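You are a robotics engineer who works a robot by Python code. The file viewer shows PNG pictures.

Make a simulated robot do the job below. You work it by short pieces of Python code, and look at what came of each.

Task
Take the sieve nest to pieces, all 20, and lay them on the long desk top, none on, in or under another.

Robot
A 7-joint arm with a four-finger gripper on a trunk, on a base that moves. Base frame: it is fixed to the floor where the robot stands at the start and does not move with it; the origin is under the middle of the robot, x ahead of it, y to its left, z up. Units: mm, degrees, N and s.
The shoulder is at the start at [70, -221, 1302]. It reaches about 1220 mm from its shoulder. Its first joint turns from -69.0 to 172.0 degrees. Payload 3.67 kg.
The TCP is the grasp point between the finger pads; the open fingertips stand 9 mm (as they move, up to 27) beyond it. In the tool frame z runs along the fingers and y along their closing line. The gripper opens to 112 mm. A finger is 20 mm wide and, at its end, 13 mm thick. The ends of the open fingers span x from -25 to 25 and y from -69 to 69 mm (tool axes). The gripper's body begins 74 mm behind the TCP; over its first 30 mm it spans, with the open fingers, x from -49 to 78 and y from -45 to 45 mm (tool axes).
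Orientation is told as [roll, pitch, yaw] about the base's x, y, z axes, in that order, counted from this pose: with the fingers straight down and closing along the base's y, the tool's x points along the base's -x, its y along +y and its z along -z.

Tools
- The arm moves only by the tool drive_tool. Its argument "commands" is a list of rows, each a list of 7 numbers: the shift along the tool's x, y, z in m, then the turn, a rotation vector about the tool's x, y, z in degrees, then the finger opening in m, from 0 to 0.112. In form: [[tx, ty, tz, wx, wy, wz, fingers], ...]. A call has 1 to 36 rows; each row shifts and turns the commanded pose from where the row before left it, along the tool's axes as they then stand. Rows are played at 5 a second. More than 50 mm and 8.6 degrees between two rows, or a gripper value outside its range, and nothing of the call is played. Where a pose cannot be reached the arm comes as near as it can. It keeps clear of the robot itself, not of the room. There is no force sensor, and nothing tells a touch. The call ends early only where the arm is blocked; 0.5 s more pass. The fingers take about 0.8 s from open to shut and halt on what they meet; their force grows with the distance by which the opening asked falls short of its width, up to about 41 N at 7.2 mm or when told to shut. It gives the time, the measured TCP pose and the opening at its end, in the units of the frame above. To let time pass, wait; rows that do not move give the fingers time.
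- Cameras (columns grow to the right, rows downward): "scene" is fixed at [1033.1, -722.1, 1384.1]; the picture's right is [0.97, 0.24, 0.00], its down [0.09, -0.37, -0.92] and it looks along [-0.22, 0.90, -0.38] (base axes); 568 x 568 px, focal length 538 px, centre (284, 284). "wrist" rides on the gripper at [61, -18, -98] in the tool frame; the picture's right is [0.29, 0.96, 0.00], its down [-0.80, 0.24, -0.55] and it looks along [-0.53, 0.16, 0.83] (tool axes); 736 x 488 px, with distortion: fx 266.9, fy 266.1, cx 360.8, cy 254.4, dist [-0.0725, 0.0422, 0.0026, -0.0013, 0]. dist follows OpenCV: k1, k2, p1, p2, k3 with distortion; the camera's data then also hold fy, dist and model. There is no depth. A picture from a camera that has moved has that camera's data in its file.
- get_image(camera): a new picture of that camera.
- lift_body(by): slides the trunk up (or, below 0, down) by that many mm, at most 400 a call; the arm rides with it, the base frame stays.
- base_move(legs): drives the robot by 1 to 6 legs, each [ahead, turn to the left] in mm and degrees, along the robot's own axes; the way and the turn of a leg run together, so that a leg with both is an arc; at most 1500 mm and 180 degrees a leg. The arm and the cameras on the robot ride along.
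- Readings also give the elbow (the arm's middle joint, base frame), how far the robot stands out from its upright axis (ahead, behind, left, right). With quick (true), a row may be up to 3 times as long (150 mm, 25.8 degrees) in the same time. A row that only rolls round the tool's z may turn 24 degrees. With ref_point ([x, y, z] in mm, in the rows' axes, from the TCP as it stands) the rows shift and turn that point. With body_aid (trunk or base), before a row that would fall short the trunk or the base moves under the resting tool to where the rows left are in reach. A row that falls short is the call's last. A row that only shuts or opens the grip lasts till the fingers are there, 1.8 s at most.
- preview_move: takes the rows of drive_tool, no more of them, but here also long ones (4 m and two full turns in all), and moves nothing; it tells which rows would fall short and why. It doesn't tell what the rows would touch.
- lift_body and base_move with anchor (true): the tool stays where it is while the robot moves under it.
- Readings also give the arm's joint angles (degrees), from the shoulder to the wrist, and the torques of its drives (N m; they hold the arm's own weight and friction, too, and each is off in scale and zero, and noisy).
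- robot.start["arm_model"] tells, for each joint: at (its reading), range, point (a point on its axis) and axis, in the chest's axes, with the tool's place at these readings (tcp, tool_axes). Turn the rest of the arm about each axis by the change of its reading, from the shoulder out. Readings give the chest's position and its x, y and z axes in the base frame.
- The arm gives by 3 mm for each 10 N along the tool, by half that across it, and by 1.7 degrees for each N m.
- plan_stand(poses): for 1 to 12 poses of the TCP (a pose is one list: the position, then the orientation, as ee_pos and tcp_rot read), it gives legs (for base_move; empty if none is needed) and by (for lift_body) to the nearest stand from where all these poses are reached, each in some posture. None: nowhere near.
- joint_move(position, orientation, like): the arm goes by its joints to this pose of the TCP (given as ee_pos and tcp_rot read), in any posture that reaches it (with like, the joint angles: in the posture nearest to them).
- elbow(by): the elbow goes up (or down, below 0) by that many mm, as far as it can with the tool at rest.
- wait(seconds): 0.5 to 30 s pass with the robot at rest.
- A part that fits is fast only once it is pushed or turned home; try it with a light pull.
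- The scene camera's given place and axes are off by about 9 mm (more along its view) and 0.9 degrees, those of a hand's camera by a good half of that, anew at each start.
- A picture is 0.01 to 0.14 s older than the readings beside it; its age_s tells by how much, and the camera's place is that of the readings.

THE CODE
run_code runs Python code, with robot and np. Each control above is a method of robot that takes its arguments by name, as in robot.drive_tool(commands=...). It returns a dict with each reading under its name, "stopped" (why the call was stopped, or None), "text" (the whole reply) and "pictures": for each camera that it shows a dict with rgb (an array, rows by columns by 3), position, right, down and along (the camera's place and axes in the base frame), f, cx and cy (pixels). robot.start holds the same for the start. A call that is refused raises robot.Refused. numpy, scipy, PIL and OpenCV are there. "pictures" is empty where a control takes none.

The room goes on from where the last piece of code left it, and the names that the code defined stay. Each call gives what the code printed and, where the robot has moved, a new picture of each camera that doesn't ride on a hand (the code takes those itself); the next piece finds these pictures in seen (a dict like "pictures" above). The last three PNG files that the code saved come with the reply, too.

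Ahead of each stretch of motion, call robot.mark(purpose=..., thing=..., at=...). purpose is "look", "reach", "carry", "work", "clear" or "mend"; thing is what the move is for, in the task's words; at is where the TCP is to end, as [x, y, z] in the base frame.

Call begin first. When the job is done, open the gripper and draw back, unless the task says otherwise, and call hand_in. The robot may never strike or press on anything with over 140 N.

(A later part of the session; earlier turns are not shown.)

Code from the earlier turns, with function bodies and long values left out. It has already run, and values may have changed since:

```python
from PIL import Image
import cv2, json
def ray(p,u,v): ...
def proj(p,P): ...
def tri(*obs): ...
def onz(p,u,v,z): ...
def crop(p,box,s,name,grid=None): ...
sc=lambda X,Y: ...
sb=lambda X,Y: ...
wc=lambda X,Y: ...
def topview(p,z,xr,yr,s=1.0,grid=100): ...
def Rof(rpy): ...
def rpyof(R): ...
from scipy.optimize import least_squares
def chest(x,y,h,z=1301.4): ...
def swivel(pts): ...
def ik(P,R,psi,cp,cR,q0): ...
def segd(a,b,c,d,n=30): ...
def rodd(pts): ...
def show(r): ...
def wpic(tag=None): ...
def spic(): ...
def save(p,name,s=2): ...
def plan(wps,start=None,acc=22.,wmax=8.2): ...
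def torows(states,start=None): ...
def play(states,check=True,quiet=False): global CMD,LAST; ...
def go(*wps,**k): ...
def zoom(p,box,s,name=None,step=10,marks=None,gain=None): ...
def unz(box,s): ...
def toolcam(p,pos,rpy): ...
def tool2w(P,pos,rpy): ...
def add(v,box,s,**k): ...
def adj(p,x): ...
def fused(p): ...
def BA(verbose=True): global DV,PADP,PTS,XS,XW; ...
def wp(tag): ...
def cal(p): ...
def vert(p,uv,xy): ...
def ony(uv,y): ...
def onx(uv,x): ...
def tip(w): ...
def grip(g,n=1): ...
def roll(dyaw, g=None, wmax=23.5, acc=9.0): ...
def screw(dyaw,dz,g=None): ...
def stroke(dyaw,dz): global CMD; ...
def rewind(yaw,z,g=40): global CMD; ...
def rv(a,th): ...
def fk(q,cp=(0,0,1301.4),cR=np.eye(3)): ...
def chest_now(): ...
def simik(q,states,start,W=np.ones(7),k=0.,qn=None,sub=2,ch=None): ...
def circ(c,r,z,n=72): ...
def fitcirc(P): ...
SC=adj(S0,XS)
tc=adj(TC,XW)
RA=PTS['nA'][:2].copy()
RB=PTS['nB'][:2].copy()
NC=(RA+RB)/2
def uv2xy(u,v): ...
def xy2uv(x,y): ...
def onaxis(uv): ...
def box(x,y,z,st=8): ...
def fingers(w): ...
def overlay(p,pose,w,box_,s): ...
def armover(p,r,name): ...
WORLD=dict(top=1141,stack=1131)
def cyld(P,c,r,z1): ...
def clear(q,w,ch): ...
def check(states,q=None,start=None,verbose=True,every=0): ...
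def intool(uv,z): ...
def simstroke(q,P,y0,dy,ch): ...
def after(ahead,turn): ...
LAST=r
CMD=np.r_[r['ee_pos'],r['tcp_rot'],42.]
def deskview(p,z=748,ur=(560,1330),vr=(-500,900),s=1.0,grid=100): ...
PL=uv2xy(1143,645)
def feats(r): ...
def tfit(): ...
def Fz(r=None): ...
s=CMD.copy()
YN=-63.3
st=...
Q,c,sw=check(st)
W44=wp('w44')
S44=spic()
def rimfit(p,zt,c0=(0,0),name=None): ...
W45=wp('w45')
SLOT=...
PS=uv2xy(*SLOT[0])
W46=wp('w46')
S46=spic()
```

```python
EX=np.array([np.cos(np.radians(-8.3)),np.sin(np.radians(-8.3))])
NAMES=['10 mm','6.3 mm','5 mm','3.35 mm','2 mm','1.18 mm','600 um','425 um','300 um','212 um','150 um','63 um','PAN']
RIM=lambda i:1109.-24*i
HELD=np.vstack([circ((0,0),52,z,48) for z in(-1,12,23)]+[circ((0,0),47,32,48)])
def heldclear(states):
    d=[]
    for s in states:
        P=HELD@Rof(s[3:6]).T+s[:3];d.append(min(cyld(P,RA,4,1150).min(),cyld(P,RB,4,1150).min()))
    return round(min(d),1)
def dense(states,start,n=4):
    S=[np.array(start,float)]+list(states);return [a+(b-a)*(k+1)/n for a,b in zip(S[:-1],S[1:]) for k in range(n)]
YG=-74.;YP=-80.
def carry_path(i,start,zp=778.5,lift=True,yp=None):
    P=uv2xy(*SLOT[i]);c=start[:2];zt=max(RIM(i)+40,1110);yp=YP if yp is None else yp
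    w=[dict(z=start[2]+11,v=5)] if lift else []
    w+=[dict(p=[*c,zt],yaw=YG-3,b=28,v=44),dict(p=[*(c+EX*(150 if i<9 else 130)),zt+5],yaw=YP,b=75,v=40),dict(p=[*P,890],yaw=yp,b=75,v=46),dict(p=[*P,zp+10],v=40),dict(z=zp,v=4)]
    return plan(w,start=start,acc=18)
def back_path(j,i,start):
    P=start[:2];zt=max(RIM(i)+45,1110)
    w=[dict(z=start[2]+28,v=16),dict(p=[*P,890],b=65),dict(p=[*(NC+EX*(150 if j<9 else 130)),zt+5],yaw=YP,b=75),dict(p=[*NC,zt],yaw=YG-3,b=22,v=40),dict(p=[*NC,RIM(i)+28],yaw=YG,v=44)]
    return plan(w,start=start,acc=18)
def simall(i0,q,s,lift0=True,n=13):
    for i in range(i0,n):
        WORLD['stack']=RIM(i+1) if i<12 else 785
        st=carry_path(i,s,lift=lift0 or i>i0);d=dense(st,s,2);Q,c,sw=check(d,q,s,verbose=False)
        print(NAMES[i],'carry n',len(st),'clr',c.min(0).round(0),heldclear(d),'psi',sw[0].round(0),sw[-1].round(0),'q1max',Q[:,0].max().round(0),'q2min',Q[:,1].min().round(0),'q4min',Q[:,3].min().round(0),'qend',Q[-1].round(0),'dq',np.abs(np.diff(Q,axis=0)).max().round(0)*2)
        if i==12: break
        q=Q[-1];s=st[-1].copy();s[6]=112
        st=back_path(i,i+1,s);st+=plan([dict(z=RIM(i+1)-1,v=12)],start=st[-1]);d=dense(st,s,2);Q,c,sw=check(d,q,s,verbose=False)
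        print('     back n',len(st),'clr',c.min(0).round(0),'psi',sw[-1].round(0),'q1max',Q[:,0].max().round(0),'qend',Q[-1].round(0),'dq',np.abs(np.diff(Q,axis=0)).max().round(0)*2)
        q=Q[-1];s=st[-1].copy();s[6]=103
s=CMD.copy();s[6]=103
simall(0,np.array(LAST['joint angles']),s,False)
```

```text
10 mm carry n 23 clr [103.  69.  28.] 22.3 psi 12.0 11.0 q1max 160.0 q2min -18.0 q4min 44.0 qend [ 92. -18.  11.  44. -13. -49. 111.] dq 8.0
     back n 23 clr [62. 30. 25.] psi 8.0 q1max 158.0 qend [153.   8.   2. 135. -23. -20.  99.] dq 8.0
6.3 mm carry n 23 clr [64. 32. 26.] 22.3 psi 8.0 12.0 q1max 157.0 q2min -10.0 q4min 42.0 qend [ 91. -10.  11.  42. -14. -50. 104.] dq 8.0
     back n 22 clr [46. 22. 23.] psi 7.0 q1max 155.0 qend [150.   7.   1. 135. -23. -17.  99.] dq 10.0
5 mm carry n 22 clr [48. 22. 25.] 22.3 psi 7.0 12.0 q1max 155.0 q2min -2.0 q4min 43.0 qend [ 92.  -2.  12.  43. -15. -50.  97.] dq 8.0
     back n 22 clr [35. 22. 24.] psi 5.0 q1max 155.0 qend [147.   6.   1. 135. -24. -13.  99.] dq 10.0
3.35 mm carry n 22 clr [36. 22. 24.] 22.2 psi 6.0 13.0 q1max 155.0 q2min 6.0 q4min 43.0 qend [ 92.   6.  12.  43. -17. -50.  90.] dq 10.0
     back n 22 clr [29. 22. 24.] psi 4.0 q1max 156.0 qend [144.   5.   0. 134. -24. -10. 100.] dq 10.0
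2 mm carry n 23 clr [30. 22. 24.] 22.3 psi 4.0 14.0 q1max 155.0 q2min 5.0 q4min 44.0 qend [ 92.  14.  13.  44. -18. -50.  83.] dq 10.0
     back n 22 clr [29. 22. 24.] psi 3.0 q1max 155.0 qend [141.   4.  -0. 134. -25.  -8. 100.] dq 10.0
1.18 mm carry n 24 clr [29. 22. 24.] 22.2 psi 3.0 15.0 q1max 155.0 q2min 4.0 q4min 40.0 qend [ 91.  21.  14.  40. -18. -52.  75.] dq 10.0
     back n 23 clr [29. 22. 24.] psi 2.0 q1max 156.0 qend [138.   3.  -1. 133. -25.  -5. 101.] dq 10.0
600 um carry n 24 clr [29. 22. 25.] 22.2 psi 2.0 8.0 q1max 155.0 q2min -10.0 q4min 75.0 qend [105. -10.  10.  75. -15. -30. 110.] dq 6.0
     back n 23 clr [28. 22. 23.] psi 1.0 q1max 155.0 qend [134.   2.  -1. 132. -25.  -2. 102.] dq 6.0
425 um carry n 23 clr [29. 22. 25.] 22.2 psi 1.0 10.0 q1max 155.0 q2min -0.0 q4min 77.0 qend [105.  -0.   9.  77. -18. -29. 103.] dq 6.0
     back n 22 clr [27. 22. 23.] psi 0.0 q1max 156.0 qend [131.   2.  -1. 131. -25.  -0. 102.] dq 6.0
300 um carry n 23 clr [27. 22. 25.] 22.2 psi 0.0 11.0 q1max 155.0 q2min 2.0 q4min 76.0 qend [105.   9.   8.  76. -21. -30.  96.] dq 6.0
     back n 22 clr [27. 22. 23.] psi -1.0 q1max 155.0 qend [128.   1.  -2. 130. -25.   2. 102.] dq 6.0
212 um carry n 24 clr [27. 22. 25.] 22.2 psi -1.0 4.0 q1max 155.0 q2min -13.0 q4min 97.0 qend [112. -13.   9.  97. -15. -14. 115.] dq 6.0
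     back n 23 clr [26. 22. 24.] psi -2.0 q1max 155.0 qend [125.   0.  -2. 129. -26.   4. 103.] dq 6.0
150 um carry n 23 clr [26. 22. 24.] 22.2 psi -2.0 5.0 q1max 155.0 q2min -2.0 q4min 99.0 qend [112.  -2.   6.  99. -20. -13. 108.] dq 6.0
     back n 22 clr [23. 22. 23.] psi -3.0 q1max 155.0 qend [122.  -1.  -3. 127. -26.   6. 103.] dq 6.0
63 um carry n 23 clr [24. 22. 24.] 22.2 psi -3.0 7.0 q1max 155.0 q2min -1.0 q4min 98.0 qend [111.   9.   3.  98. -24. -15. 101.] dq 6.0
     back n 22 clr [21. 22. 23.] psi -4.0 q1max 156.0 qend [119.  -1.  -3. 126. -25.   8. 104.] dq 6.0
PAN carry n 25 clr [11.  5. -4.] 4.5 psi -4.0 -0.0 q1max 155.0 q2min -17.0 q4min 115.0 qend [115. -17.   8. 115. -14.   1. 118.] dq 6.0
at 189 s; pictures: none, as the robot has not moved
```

```python
def run(st,minarm=15,held=False):
    d=dense(st,CMD,2)
    for x in d:
        if held: x[6]=103
    Q,c,sw=check(d,verbose=False);h=heldclear(d) if held else 99
    print('  plan n',len(st),'clr',c.min(0).round(0),h,'psi',sw[[0,-1]].round(0),'q1max',Q[:,0].max().round(0),'q2min',Q[:,1].min().round(0))
    assert c.min()>minarm and h>minarm and Q[:,0].max()<166 and Q[:,1].min()>-21,'unsafe plan'
    return play(st)
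WORLD['stack']=RIM(1)
run(carry_path(0,CMD,lift=False),held=True);print('Fz',Fz())
W47=wp('w47');S47=spic();save(W47,'a.png');zoom(S47,(350,230,460,330),9,'b.png')
```

```text
plan n 23 clr [103.  69.  28.] 22.3 psi [12. 11.] q1max 160.0 q2min -18.0
n 23 t 193.5 pos [1065.2, 723.2, 780.3] err [2.5 0.7 1.8] [ 0.  -0.2 -0. ] g 103.2 q [92.3, -17.9, 9.9, 43.3, -12.3, -49.4, 111.0] elb [725.7, 529.3, 1282.9] cz 1302.3
Fz -3.8
at 194 s; pictures: scene, a.png, b.png
```

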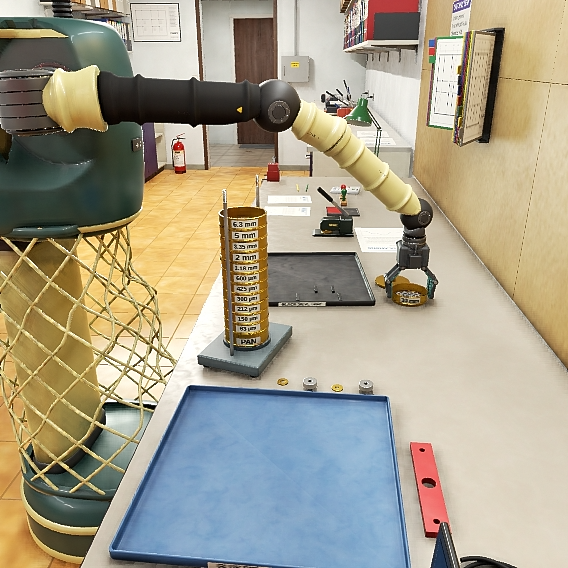

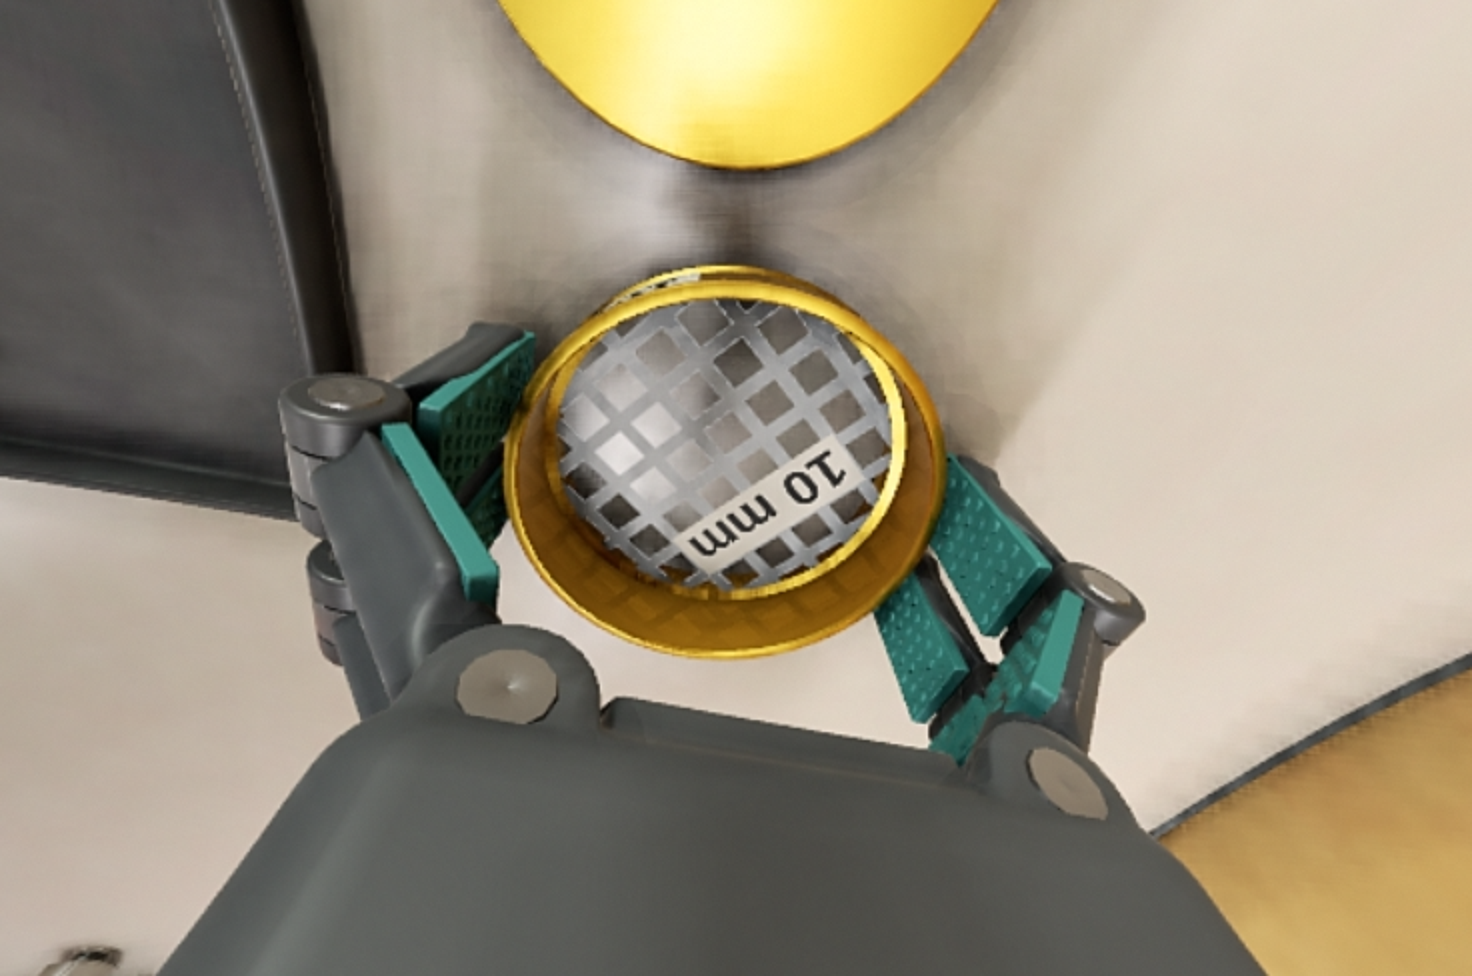

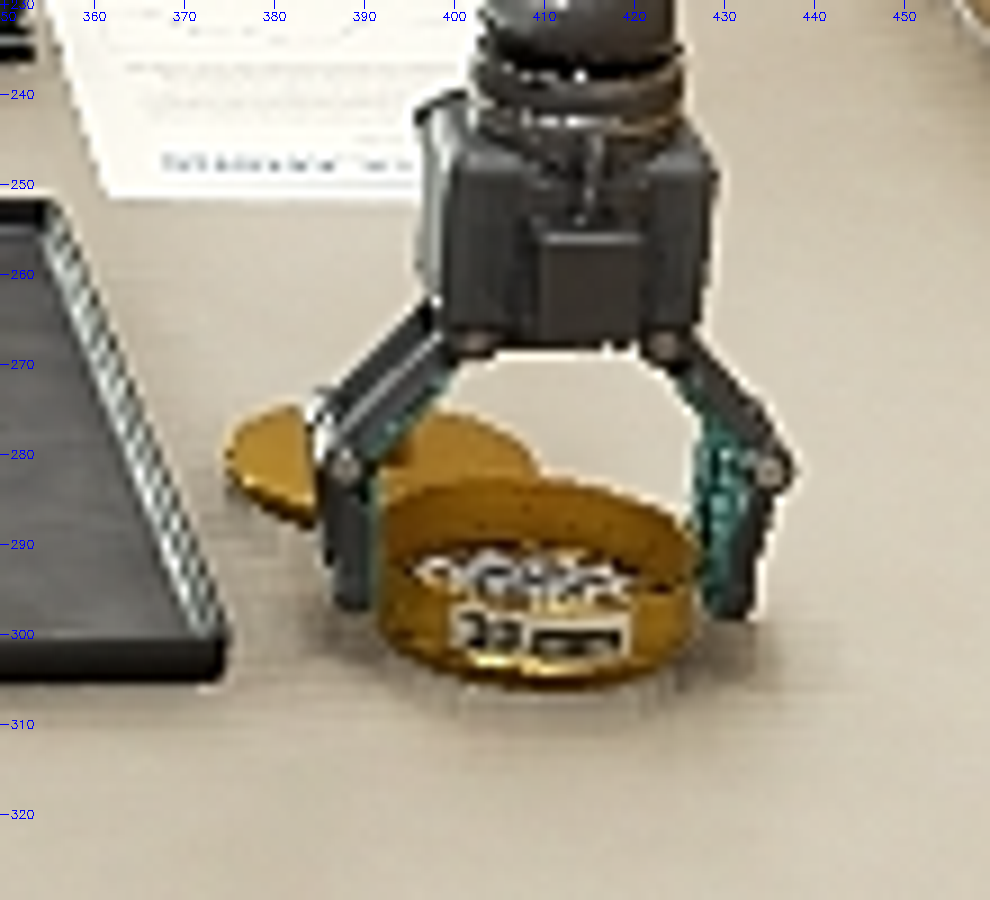

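```python
def settle(maxn=3,step=2.):
    for k in range(maxn):
        if Fz()>-0.5: break
        s=CMD.copy();s[2]-=step;play([s],check=False,quiet=True);print('  settle',CMD[2],LAST['ee_pos'][2],Fz())
settle()
```

```text
settle 776.5 779.9 -2.1
  settle 774.5 779.9 4.4
at 194 s; pictures: scene
```

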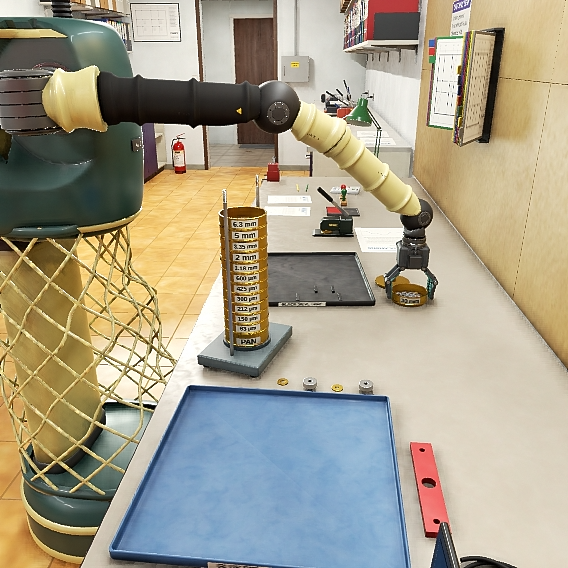

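```python
HOV={}
def back(j):
    i=j+1;P=CMD[:2].copy()
    robot.mark(purpose='clear',thing=NAMES[j]+' sieve',at=[*P.round(),830])
    s=CMD.copy();s[6]=112;play([s],check=False,quiet=True);assert LAST['grip_width']>110
    nm='pan of the sieve nest' if i==12 else NAMES[i]+' sieve'
    robot.mark(purpose='reach',thing=nm,at=[*NC.round(),RIM(i)])
    run(back_path(j,i,CMD));print('  Fz',Fz())
    w=wp('h%d'%i);HOV[i]=w;zt=LAST['ee_pos'][2]-RIM(i)
    fit=rimfit(w,zt);print('  rim in tool',fit,'zt',round(zt,1))
    # solve the rim's depth from its known radius
    z2=zt+(51.7-fit[0][2])/0.39;fit=rimfit(w,z2);print('  by radius: zt',round(z2,1),fit,'rim at',tool2w([*fit[0][:2],z2],*w['tool']).round(1),'model',RIM(i))
    zoom(w,(200,60,540,370),3,'a.png',marks=proj(tc,circ(fit[0][:2],fit[0][2],z2,48)))
    w['fit']=(fit,z2);return fit
def stackpatch(p,i):
    uv=proj(SC,[np.r_[NC-52*np.array([-.3,.95]),RIM(i)-z] for z in(4,40)]);return cv2.cvtColor(p['rgb'],cv2.COLOR_RGB2GRAY)[int(uv[0,1]):int(uv[1,1]),int(uv[0,0])-14:int(uv[0,0])+12].astype('f4')
def take(i,zp=776.,go_on=True):
    (c,inl,n),z2=HOV[i]['fit'];assert inl>25 and np.abs(c[:2]).max()<5 and abs(z2-28)<6
    d=Rof(CMD[3:6])@np.r_[c[0]*0.6,c[1],0];d=d*(np.linalg.norm(d)>0.7)
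    zg=CMD[2]-0.5*(z2+28)-1
    run(plan([dict(p=[*(CMD[:2]+d[:2]),zg],v=12)]));f=Fz();print('  Fz',f);assert f<7
    grip(94);assert 100<LAST['grip_width']<105
    w=wp('g%d'%i);print('  held rim',rimfit(w,0))
    A=spic()
    nm='pan of the sieve nest' if i==12 else NAMES[i]+' sieve'
    robot.mark(purpose='carry',thing=nm,at=[*uv2xy(*SLOT[i]).round(),780])
    go(dict(z=CMD[2]+13,v=5));print('  Fz',Fz())
    B=spic();v0=int(proj(SC,[np.r_[NC,RIM(i)]])[0,1])
    Image.fromarray(np.hstack([zoom(x,(200,v0-30,295,v0+45),7) for x in(A,B)])).save('b.png')
    if i<12:
        a,b=stackpatch(A,i+1),stackpatch(B,i+1);r=np.corrcoef(a.ravel(),b.ravel())[0,1];print('  stack below unchanged',round(r,2));assert r>0.75
    if not go_on: return
    WORLD['stack']=RIM(i+1) if i<12 else 785
    run(carry_path(i,CMD,zp,lift=False),held=True);print('  Fz',Fz());settle()
    w=wp('p%d'%i);save(w,'c.png',1);assert LAST['grip_width']>100
back(0)
```

```text
plan n 20 clr [85. 54. 26.] 99 psi [10.  8.] q1max 158.0 q2min -18.0
n 20 t 199.5 pos [698.7, 343.5, 1114.6] err [-1.6  0.2  1.6] [-0.2 -0.4  0. ] g 112.0 q [157.1, 8.4, 2.0, 135.1, -22.6, -23.3, 98.3] elb [490.1, 268.6, 1762.5] cz 1301.5
  Fz -1.4
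  rim in tool (array([-0.9,  2. , 51.5]), 54, 56) zt 29.6
  by radius: zt 30.1 (array([-1.2,  2.1, 51.7]), 53, 56) rim at [[ 701.2  342.8 1084.5]] model 1085.0
at 199 s; pictures: scene, a.png
```

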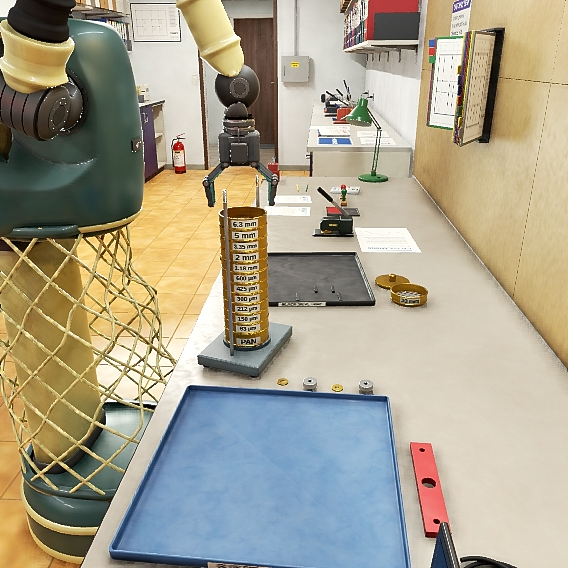

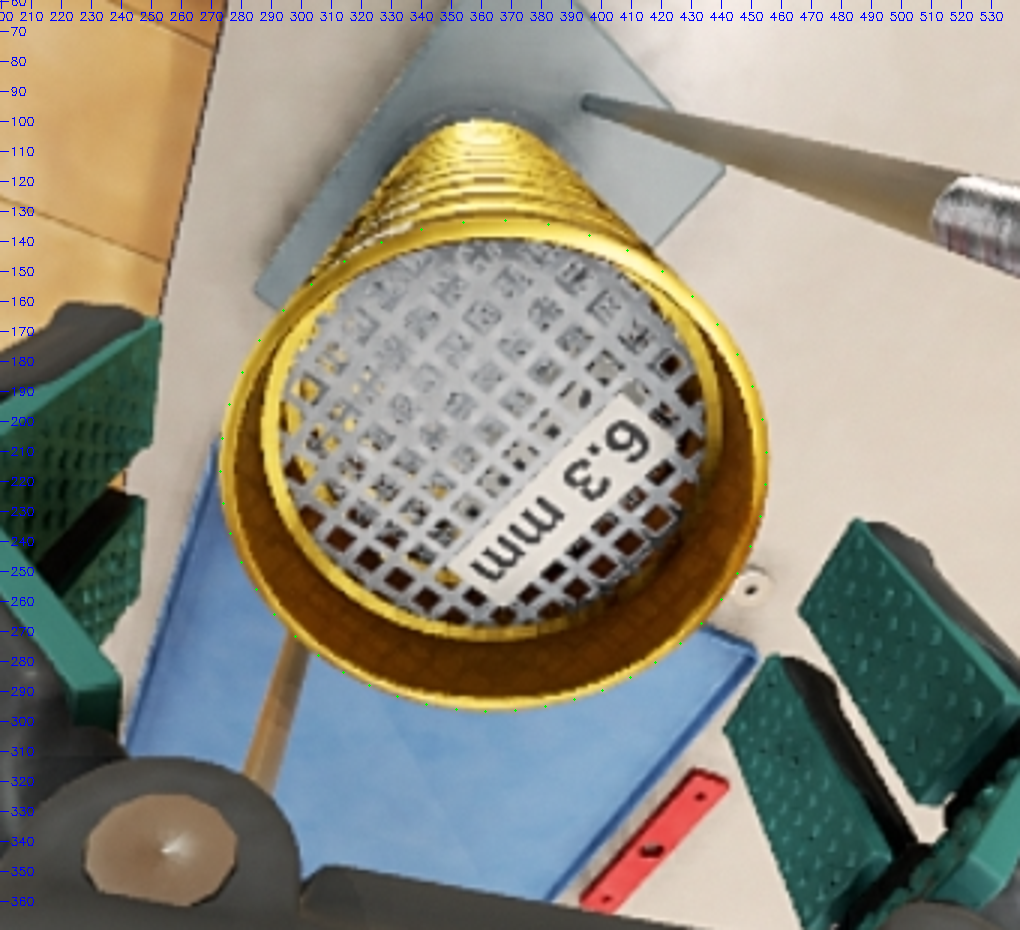

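```python
HOV[1]['fit'][0][0][1]*=0.7
take(1);back(1)
```

```text
plan n 3 clr [62. 30. 42.] 99 psi [9. 8.] q1max 156.0 q2min 8.0
n 3 t 200.5 pos [701.7, 342.4, 1084.1] err [-0.2 -0.6  1.2] [-0.1 -0.2  0. ] g 112.0 q [153.2, 7.4, 1.3, 134.9, -22.7, -19.4, 98.1] elb [519.2, 278.8, 1747.8] cz 1301.5
  Fz -1.2
n 1 t 201.1 pos [702.7, 343.1, 1083.8] err [0.8 0.1 0.9] [-0.1 -0.2  0. ] g 103.6 q [153.2, 7.4, 1.3, 134.9, -22.6, -19.4, 98.1] elb [517.4, 281.3, 1749.1] cz 1301.5
  held rim (array([ 1.2,  0.3, 52.1]), 50, 56)
n 3 t 202.1 pos [702.7, 342.1, 1095.7] err [ 0.8 -0.9 -0.2] [-0.1 -0.2  0. ] g 103.6 q [154.7, 7.8, 1.5, 134.7, -22.2, -21.1, 97.7] elb [507.2, 273.9, 1752.3] cz 1301.5
  Fz -2.0
  stack below unchanged 0.99
  plan n 21 clr [72. 44. 25.] 22.3 psi [ 8. 11.] q1max 157.0 q2min -10.0
n 21 t 206.5 pos [1114.3, 612.3, 778.7] err [0.6 0.6 2.7] [ 0.2 -0.2 -0.1] g 103.6 q [91.2, -10.1, 10.2, 41.3, -12.8, -50.5, 103.4] elb [751.6, 463.3, 1274.1] cz 1301.6
  Fz -1.2
  settle 774.0 778.7 5.3
  plan n 19 clr [66. 34. 23.] 99 psi [10.  7.] q1max 155.0 q2min -10.0
n 19 t 211.8 pos [699.9, 344.0, 1088.9] err [-0.4  0.7 -0.1] [-0.3 -0.1 -0.1] g 111.8 q [153.7, 7.3, 1.6, 134.8, -22.5, -20.2, 98.3] elb [513.0, 282.9, 1751.0] cz 1302.1
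  Fz -1.9
  rim in tool (array([-0.1, -0.2, 51.3]), 55, 56) zt 27.9
  by radius: zt 28.9 (array([-0.7,  0. , 51.7]), 54, 56) rim at [[ 700.1  343.2 1060. ]] model 1061.0
at 212 s; pictures: scene, b.png, c.png, a.png
```

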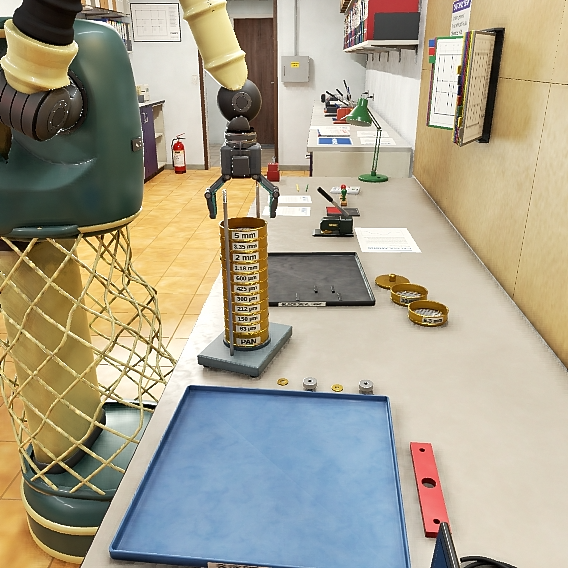

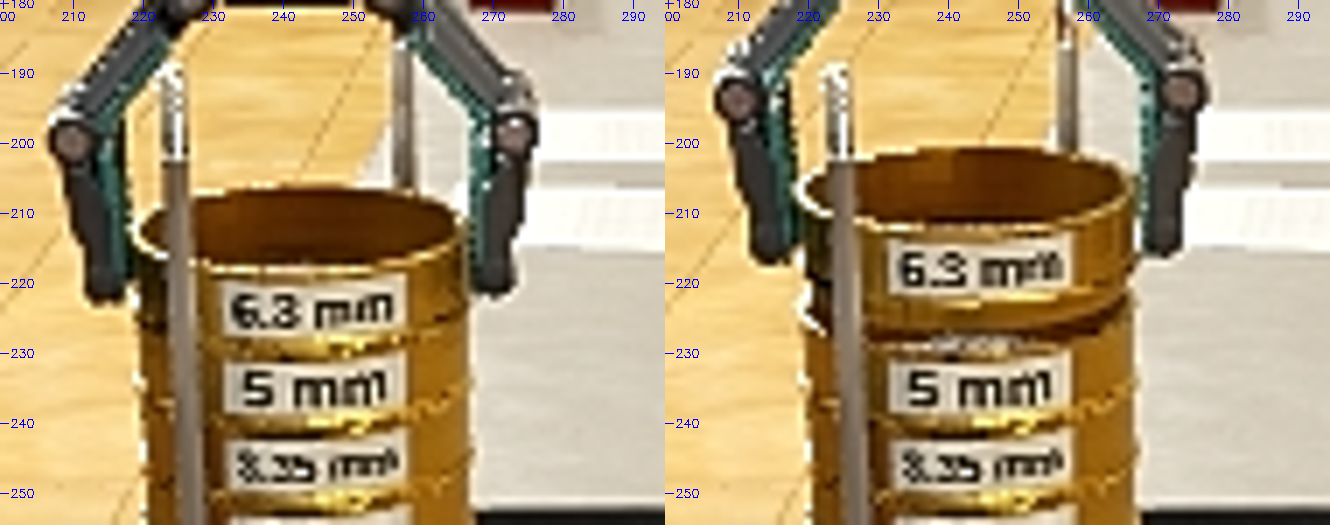

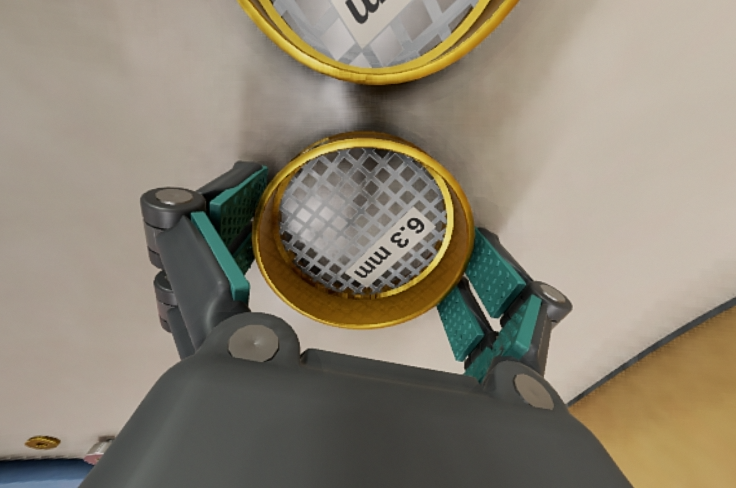

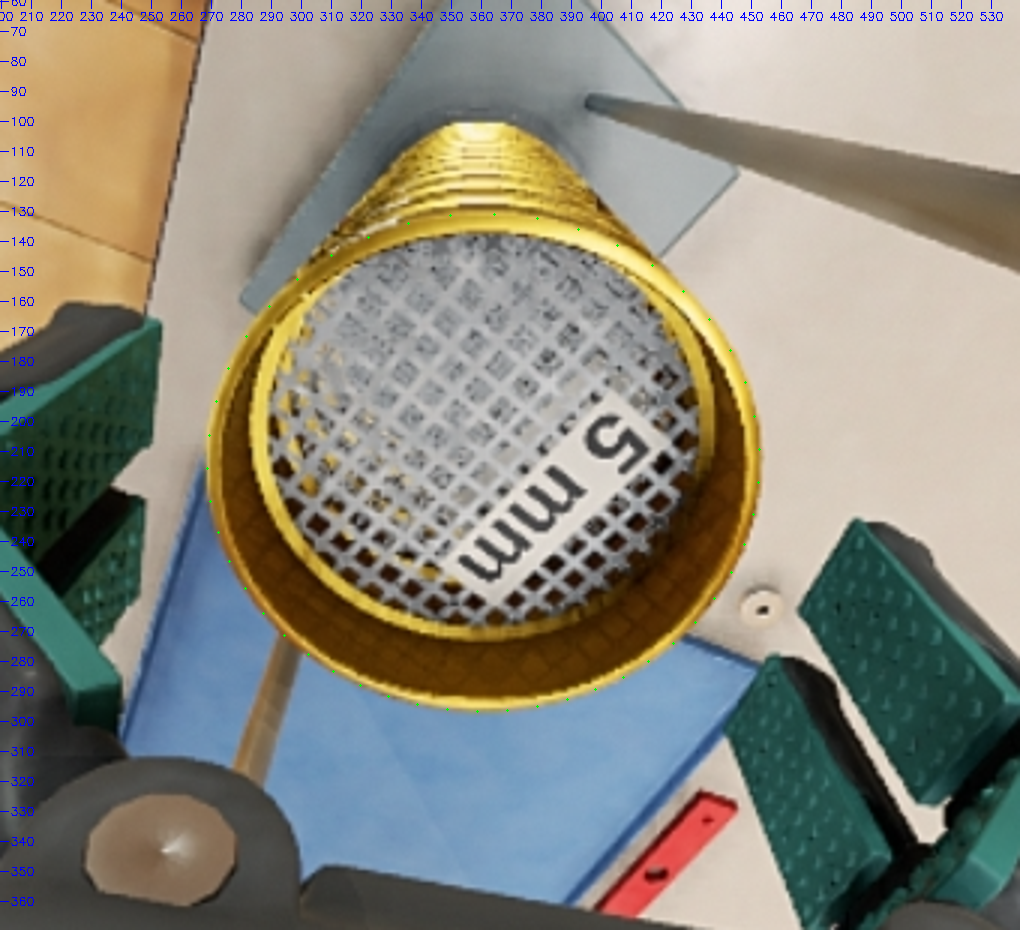

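```python
def settle(maxn=3,step=1.5):
    for k in range(maxn):
        if Fz()>-2.2: break
        s=CMD.copy();s[2]-=step;play([s],check=False,quiet=True);print('  settle',CMD[2],LAST['ee_pos'][2],Fz())
take(2,775.5);back(2)
```

```text
plan n 3 clr [46. 22. 42.] 99 psi [7. 6.] q1max 153.0 q2min 7.0
n 3 t 212.8 pos [701.0, 344.2, 1060.8] err [0.7 0.9 1.3] [-0.2 -0.1 -0.2] g 111.8 q [150.1, 6.1, 1.0, 134.9, -22.4, -16.3, 98.2] elb [538.7, 293.0, 1733.1] cz 1302.1
  Fz -1.7
n 1 t 213.3 pos [700.8, 343.9, 1060.9] err [0.5 0.6 1.4] [-0.2  0.  -0.2] g 102.9 q [150.1, 6.2, 0.9, 134.8, -22.4, -16.4, 98.2] elb [541.1, 293.3, 1735.9] cz 1302.1
  held rim (array([ 0.4,  0.2, 51.9]), 53, 56)
n 3 t 214.3 pos [701.0, 344.2, 1073.1] err [0.7 0.9 0.6] [-0.3 -0.2  0. ] g 102.9 q [151.8, 7.4, 1.5, 134.8, -24.5, -18.4, 100.1] elb [528.7, 281.9, 1739.6] cz 1301.8
  Fz -1.6
  stack below unchanged 0.98
  plan n 20 clr [58. 26. 26.] 22.3 psi [ 8. 13.] q1max 156.0 q2min -2.0
n 20 t 218.6 pos [1142.8, 496.5, 779.5] err [1.5 0.8 4. ] [-0.2 -0.  -0.1] g 102.9 q [91.5, -2.2, 11.3, 42.1, -15.0, -50.5, 96.9] elb [763.4, 397.1, 1278.6] cz 1301.4
  Fz 0.6
  plan n 19 clr [49. 22. 24.] 99 psi [12.  7.] q1max 155.0 q2min -2.0
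n 19 t 223.7 pos [699.8, 345.0, 1065.6] err [-0.5  1.7  0.6] [ 0.2 -0.3 -0.1] g 111.9 q [151.1, 7.2, 1.3, 135.0, -23.4, -17.1, 98.9] elb [536.5, 282.7, 1736.2] cz 1301.1
  Fz -2.2
  rim in tool (array([-1. ,  0.5, 51.1]), 55, 56) zt 28.6
  by radius: zt 30.1 (array([-1.8,  0.8, 51.7]), 55, 56) rim at [[ 701.2  343.6 1035.5]] model 1037.0
at 224 s; pictures: scene, b.png, c.png, a.png
```

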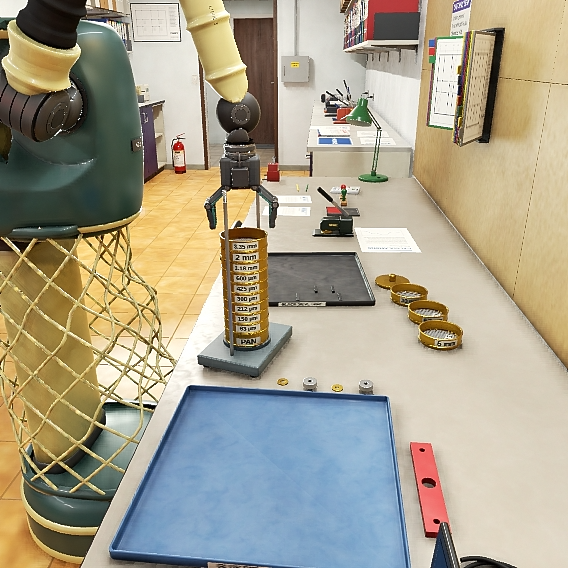

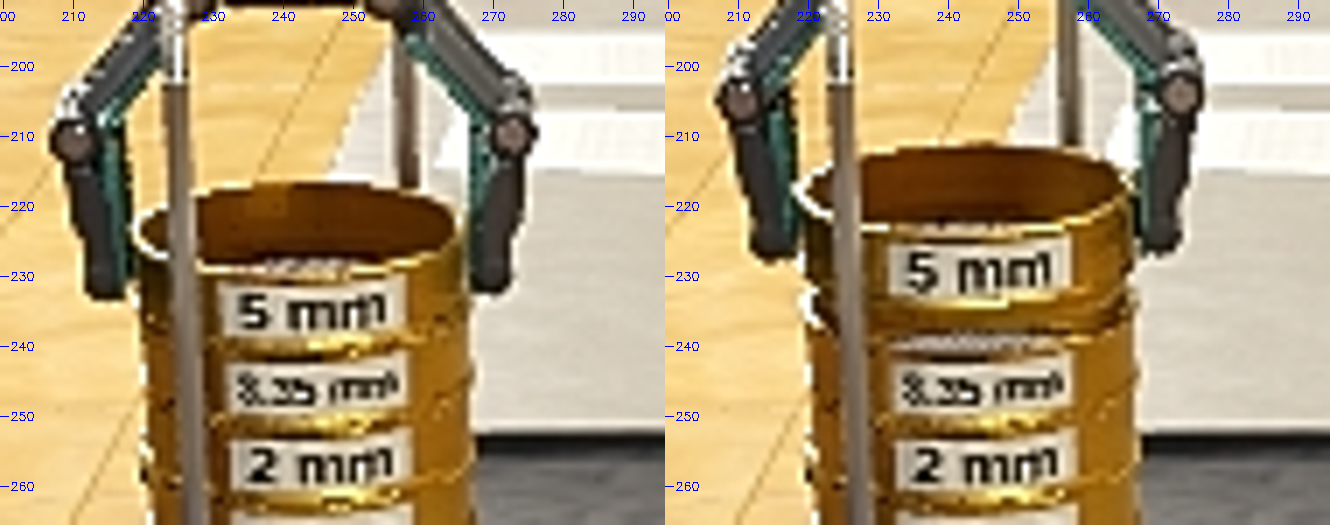

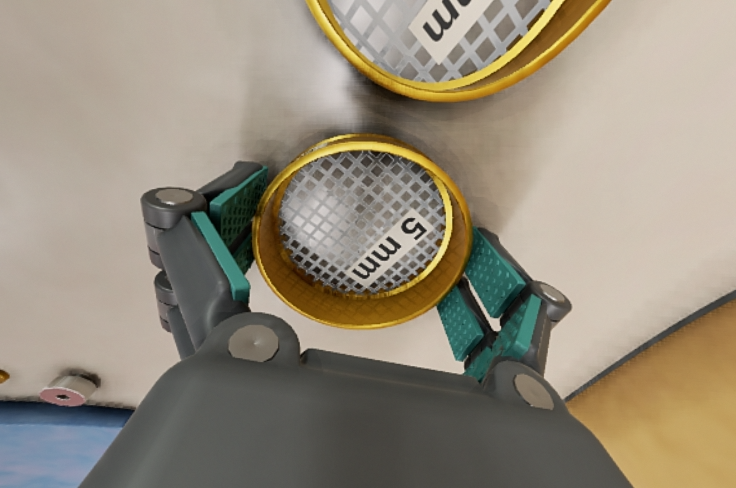

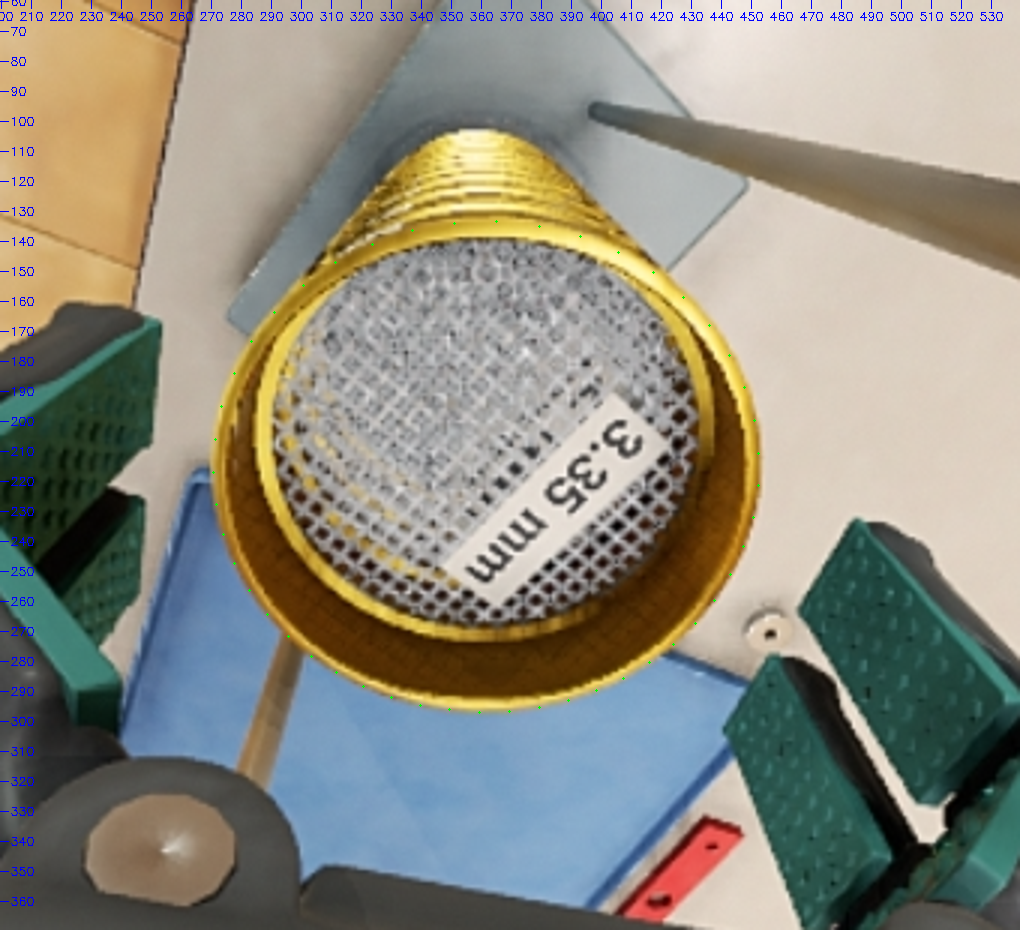

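```python
take(3,775.5);back(3)
```

```text
plan n 3 clr [34. 21. 41.] 99 psi [7. 5.] q1max 150.0 q2min 6.0
n 3 t 224.8 pos [699.7, 345.2, 1034.0] err [-1.7  2.8 -0.9] [ 0.2 -0.2 -0.1] g 111.9 q [147.1, 5.9, 0.6, 134.7, -23.2, -13.1, 98.8] elb [562.3, 297.9, 1715.0] cz 1301.1
  Fz -3.1
n 1 t 225.3 pos [700.9, 344.1, 1036.1] err [-0.5  1.7  1.2] [ 0.2 -0.2 -0.1] g 103.1 q [147.2, 5.9, 0.6, 134.7, -23.2, -13.2, 98.8] elb [564.4, 296.1, 1716.3] cz 1301.1
  held rim (array([-0.5,  0.2, 52.3]), 52, 56)
n 3 t 226.3 pos [701.1, 344.6, 1048.6] err [-0.3  2.2  0.7] [ 0.2 -0.2 -0.1] g 103.1 q [148.8, 6.4, 0.8, 134.8, -22.8, -14.9, 98.3] elb [552.3, 292.7, 1725.4] cz 1301.0
  Fz -3.6
  stack below unchanged 0.97
  plan n 20 clr [42. 21. 25.] 21.6 psi [ 6. 13.] q1max 155.0 q2min 6.0
n 20 t 230.5 pos [1157.3, 376.6, 777.4] err [ 2.3 -0.7  1.9] [-0.1 -0.2  0. ] g 103.1 q [91.8, 5.8, 11.9, 42.8, -15.9, -49.9, 89.7] elb [767.9, 318.3, 1282.6] cz 1301.2
  Fz -1.8
  plan n 19 clr [37. 22. 24.] 99 psi [13.  6.] q1max 156.0 q2min 6.0
n 19 t 235.3 pos [700.0, 343.6, 1041.7] err [-0.3  0.3  0.7] [ 0.1 -0.3 -0.2] g 112.2 q [147.9, 6.0, 0.8, 134.8, -23.8, -13.8, 99.5] elb [558.6, 294.3, 1720.8] cz 1302.0
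  Fz -2.3
  rim in tool (array([-0.8,  0.5, 51.2]), 54, 56) zt 28.7
  by radius: zt 30.0 (array([-1.4,  0.8, 51.6]), 52, 56) rim at [[ 701.3  342.5 1011.7]] model 1013.0
at 235 s; pictures: scene, b.png, c.png, a.png
```

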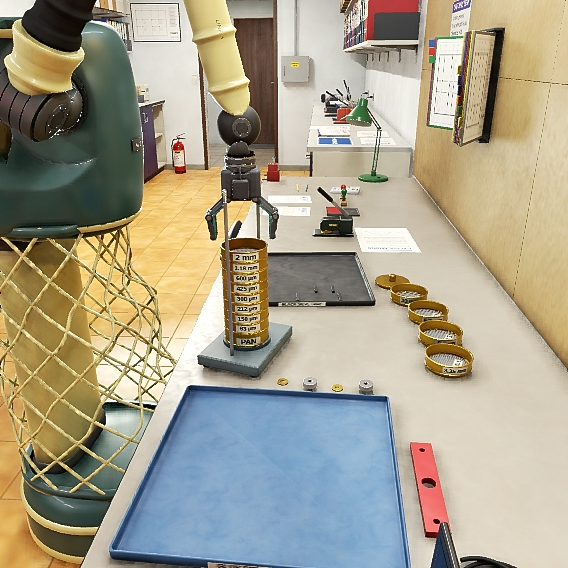

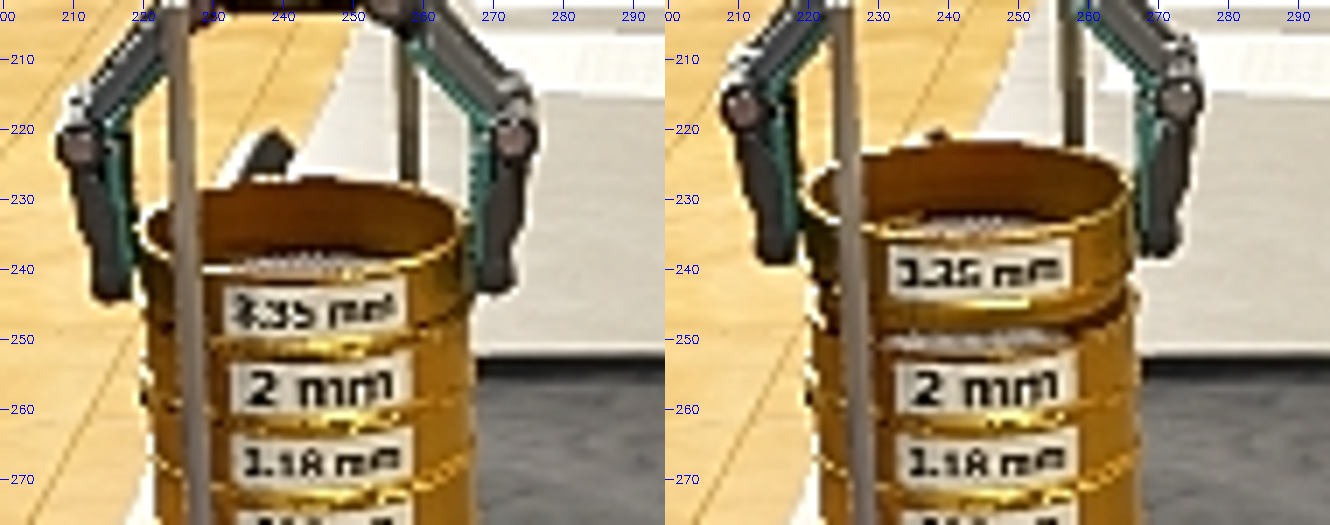

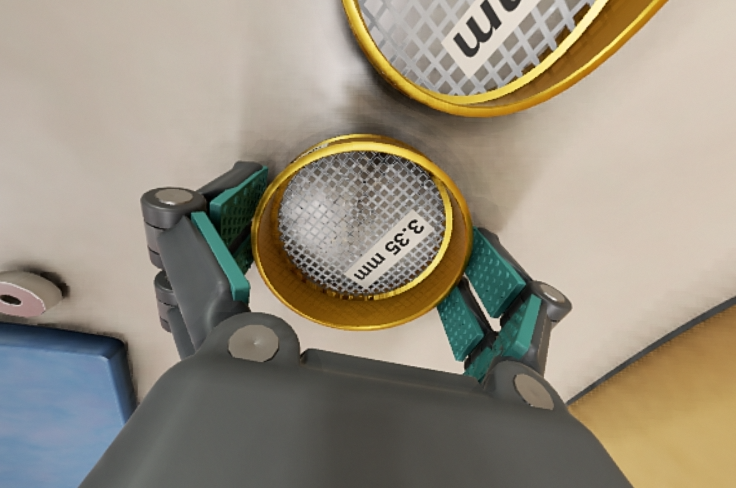

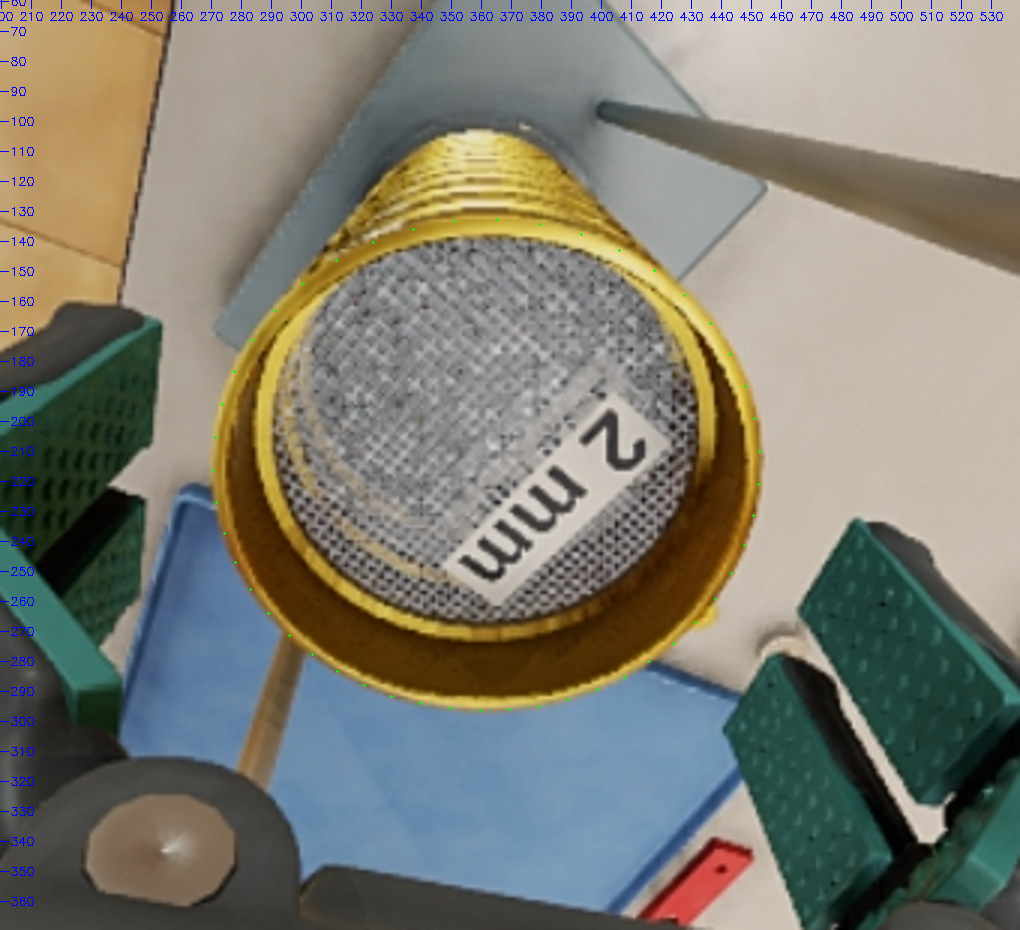

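```python
SLOT[5]=(1161,-64)
take(4,775.5);back(4)
```

```text
plan n 3 clr [29. 22. 42.] 99 psi [6. 4.] q1max 147.0 q2min 5.0
n 3 t 236.3 pos [701.7, 342.8, 1011.5] err [0.4 0.1 0.5] [ 0.1 -0.3 -0.2] g 112.2 q [143.9, 5.1, 0.0, 134.2, -23.6, -10.1, 99.2] elb [587.8, 308.1, 1700.6] cz 1302.0
  Fz 0.1
n 1 t 236.8 pos [701.7, 342.4, 1011.3] err [ 0.4 -0.3  0.3] [ 0.1 -0.2 -0.2] g 104.2 q [143.8, 5.1, -0.1, 134.1, -23.6, -10.2, 99.1] elb [583.0, 304.2, 1699.6] cz 1302.0
  held rim (array([ 1.8,  0.4, 52.4]), 50, 56)
n 3 t 237.7 pos [701.0, 341.1, 1025.6] err [-0.3 -1.6  1.6] [ 0.1 -0.3 -0.2] g 104.2 q [145.7, 5.6, 0.1, 134.5, -23.3, -11.7, 98.7] elb [573.1, 299.2, 1709.7] cz 1301.9
  Fz -1.5
  stack below unchanged 0.99
  plan n 21 clr [32. 21. 24.] 21.9 psi [ 5. 13.] q1max 155.0 q2min 6.0
n 21 t 242.1 pos [1156.3, 257.3, 778.1] err [3.4 0.2 2.6] [-0.2 -0.2  0.2] g 104.2 q [91.8, 13.8, 12.8, 43.3, -17.6, -49.6, 82.7] elb [763.4, 248.7, 1283.2] cz 1301.9
  Fz -3.8
  settle 774.0 778.1 0.4
  plan n 19 clr [30. 22. 24.] 99 psi [14.  5.] q1max 155.0 q2min 5.0
n 19 t 247.7 pos [700.1, 342.7, 1019.6] err [-0.2 -0.6  2.6] [-0.1 -0.3  0. ] g 112.1 q [145.0, 4.7, 0.1, 134.7, -22.8, -10.6, 98.6] elb [582.1, 309.5, 1704.4] cz 1301.6
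  Fz -2.7
  rim in tool (array([-0.3,  1.6, 51.5]), 54, 56) zt 30.6
  by radius: zt 31.1 (array([-0.5,  1.7, 51.7]), 53, 56) rim at [[702.1 342.6 988.5]] model 989.0
at 248 s; pictures: scene, b.png, c.png, a.png
```

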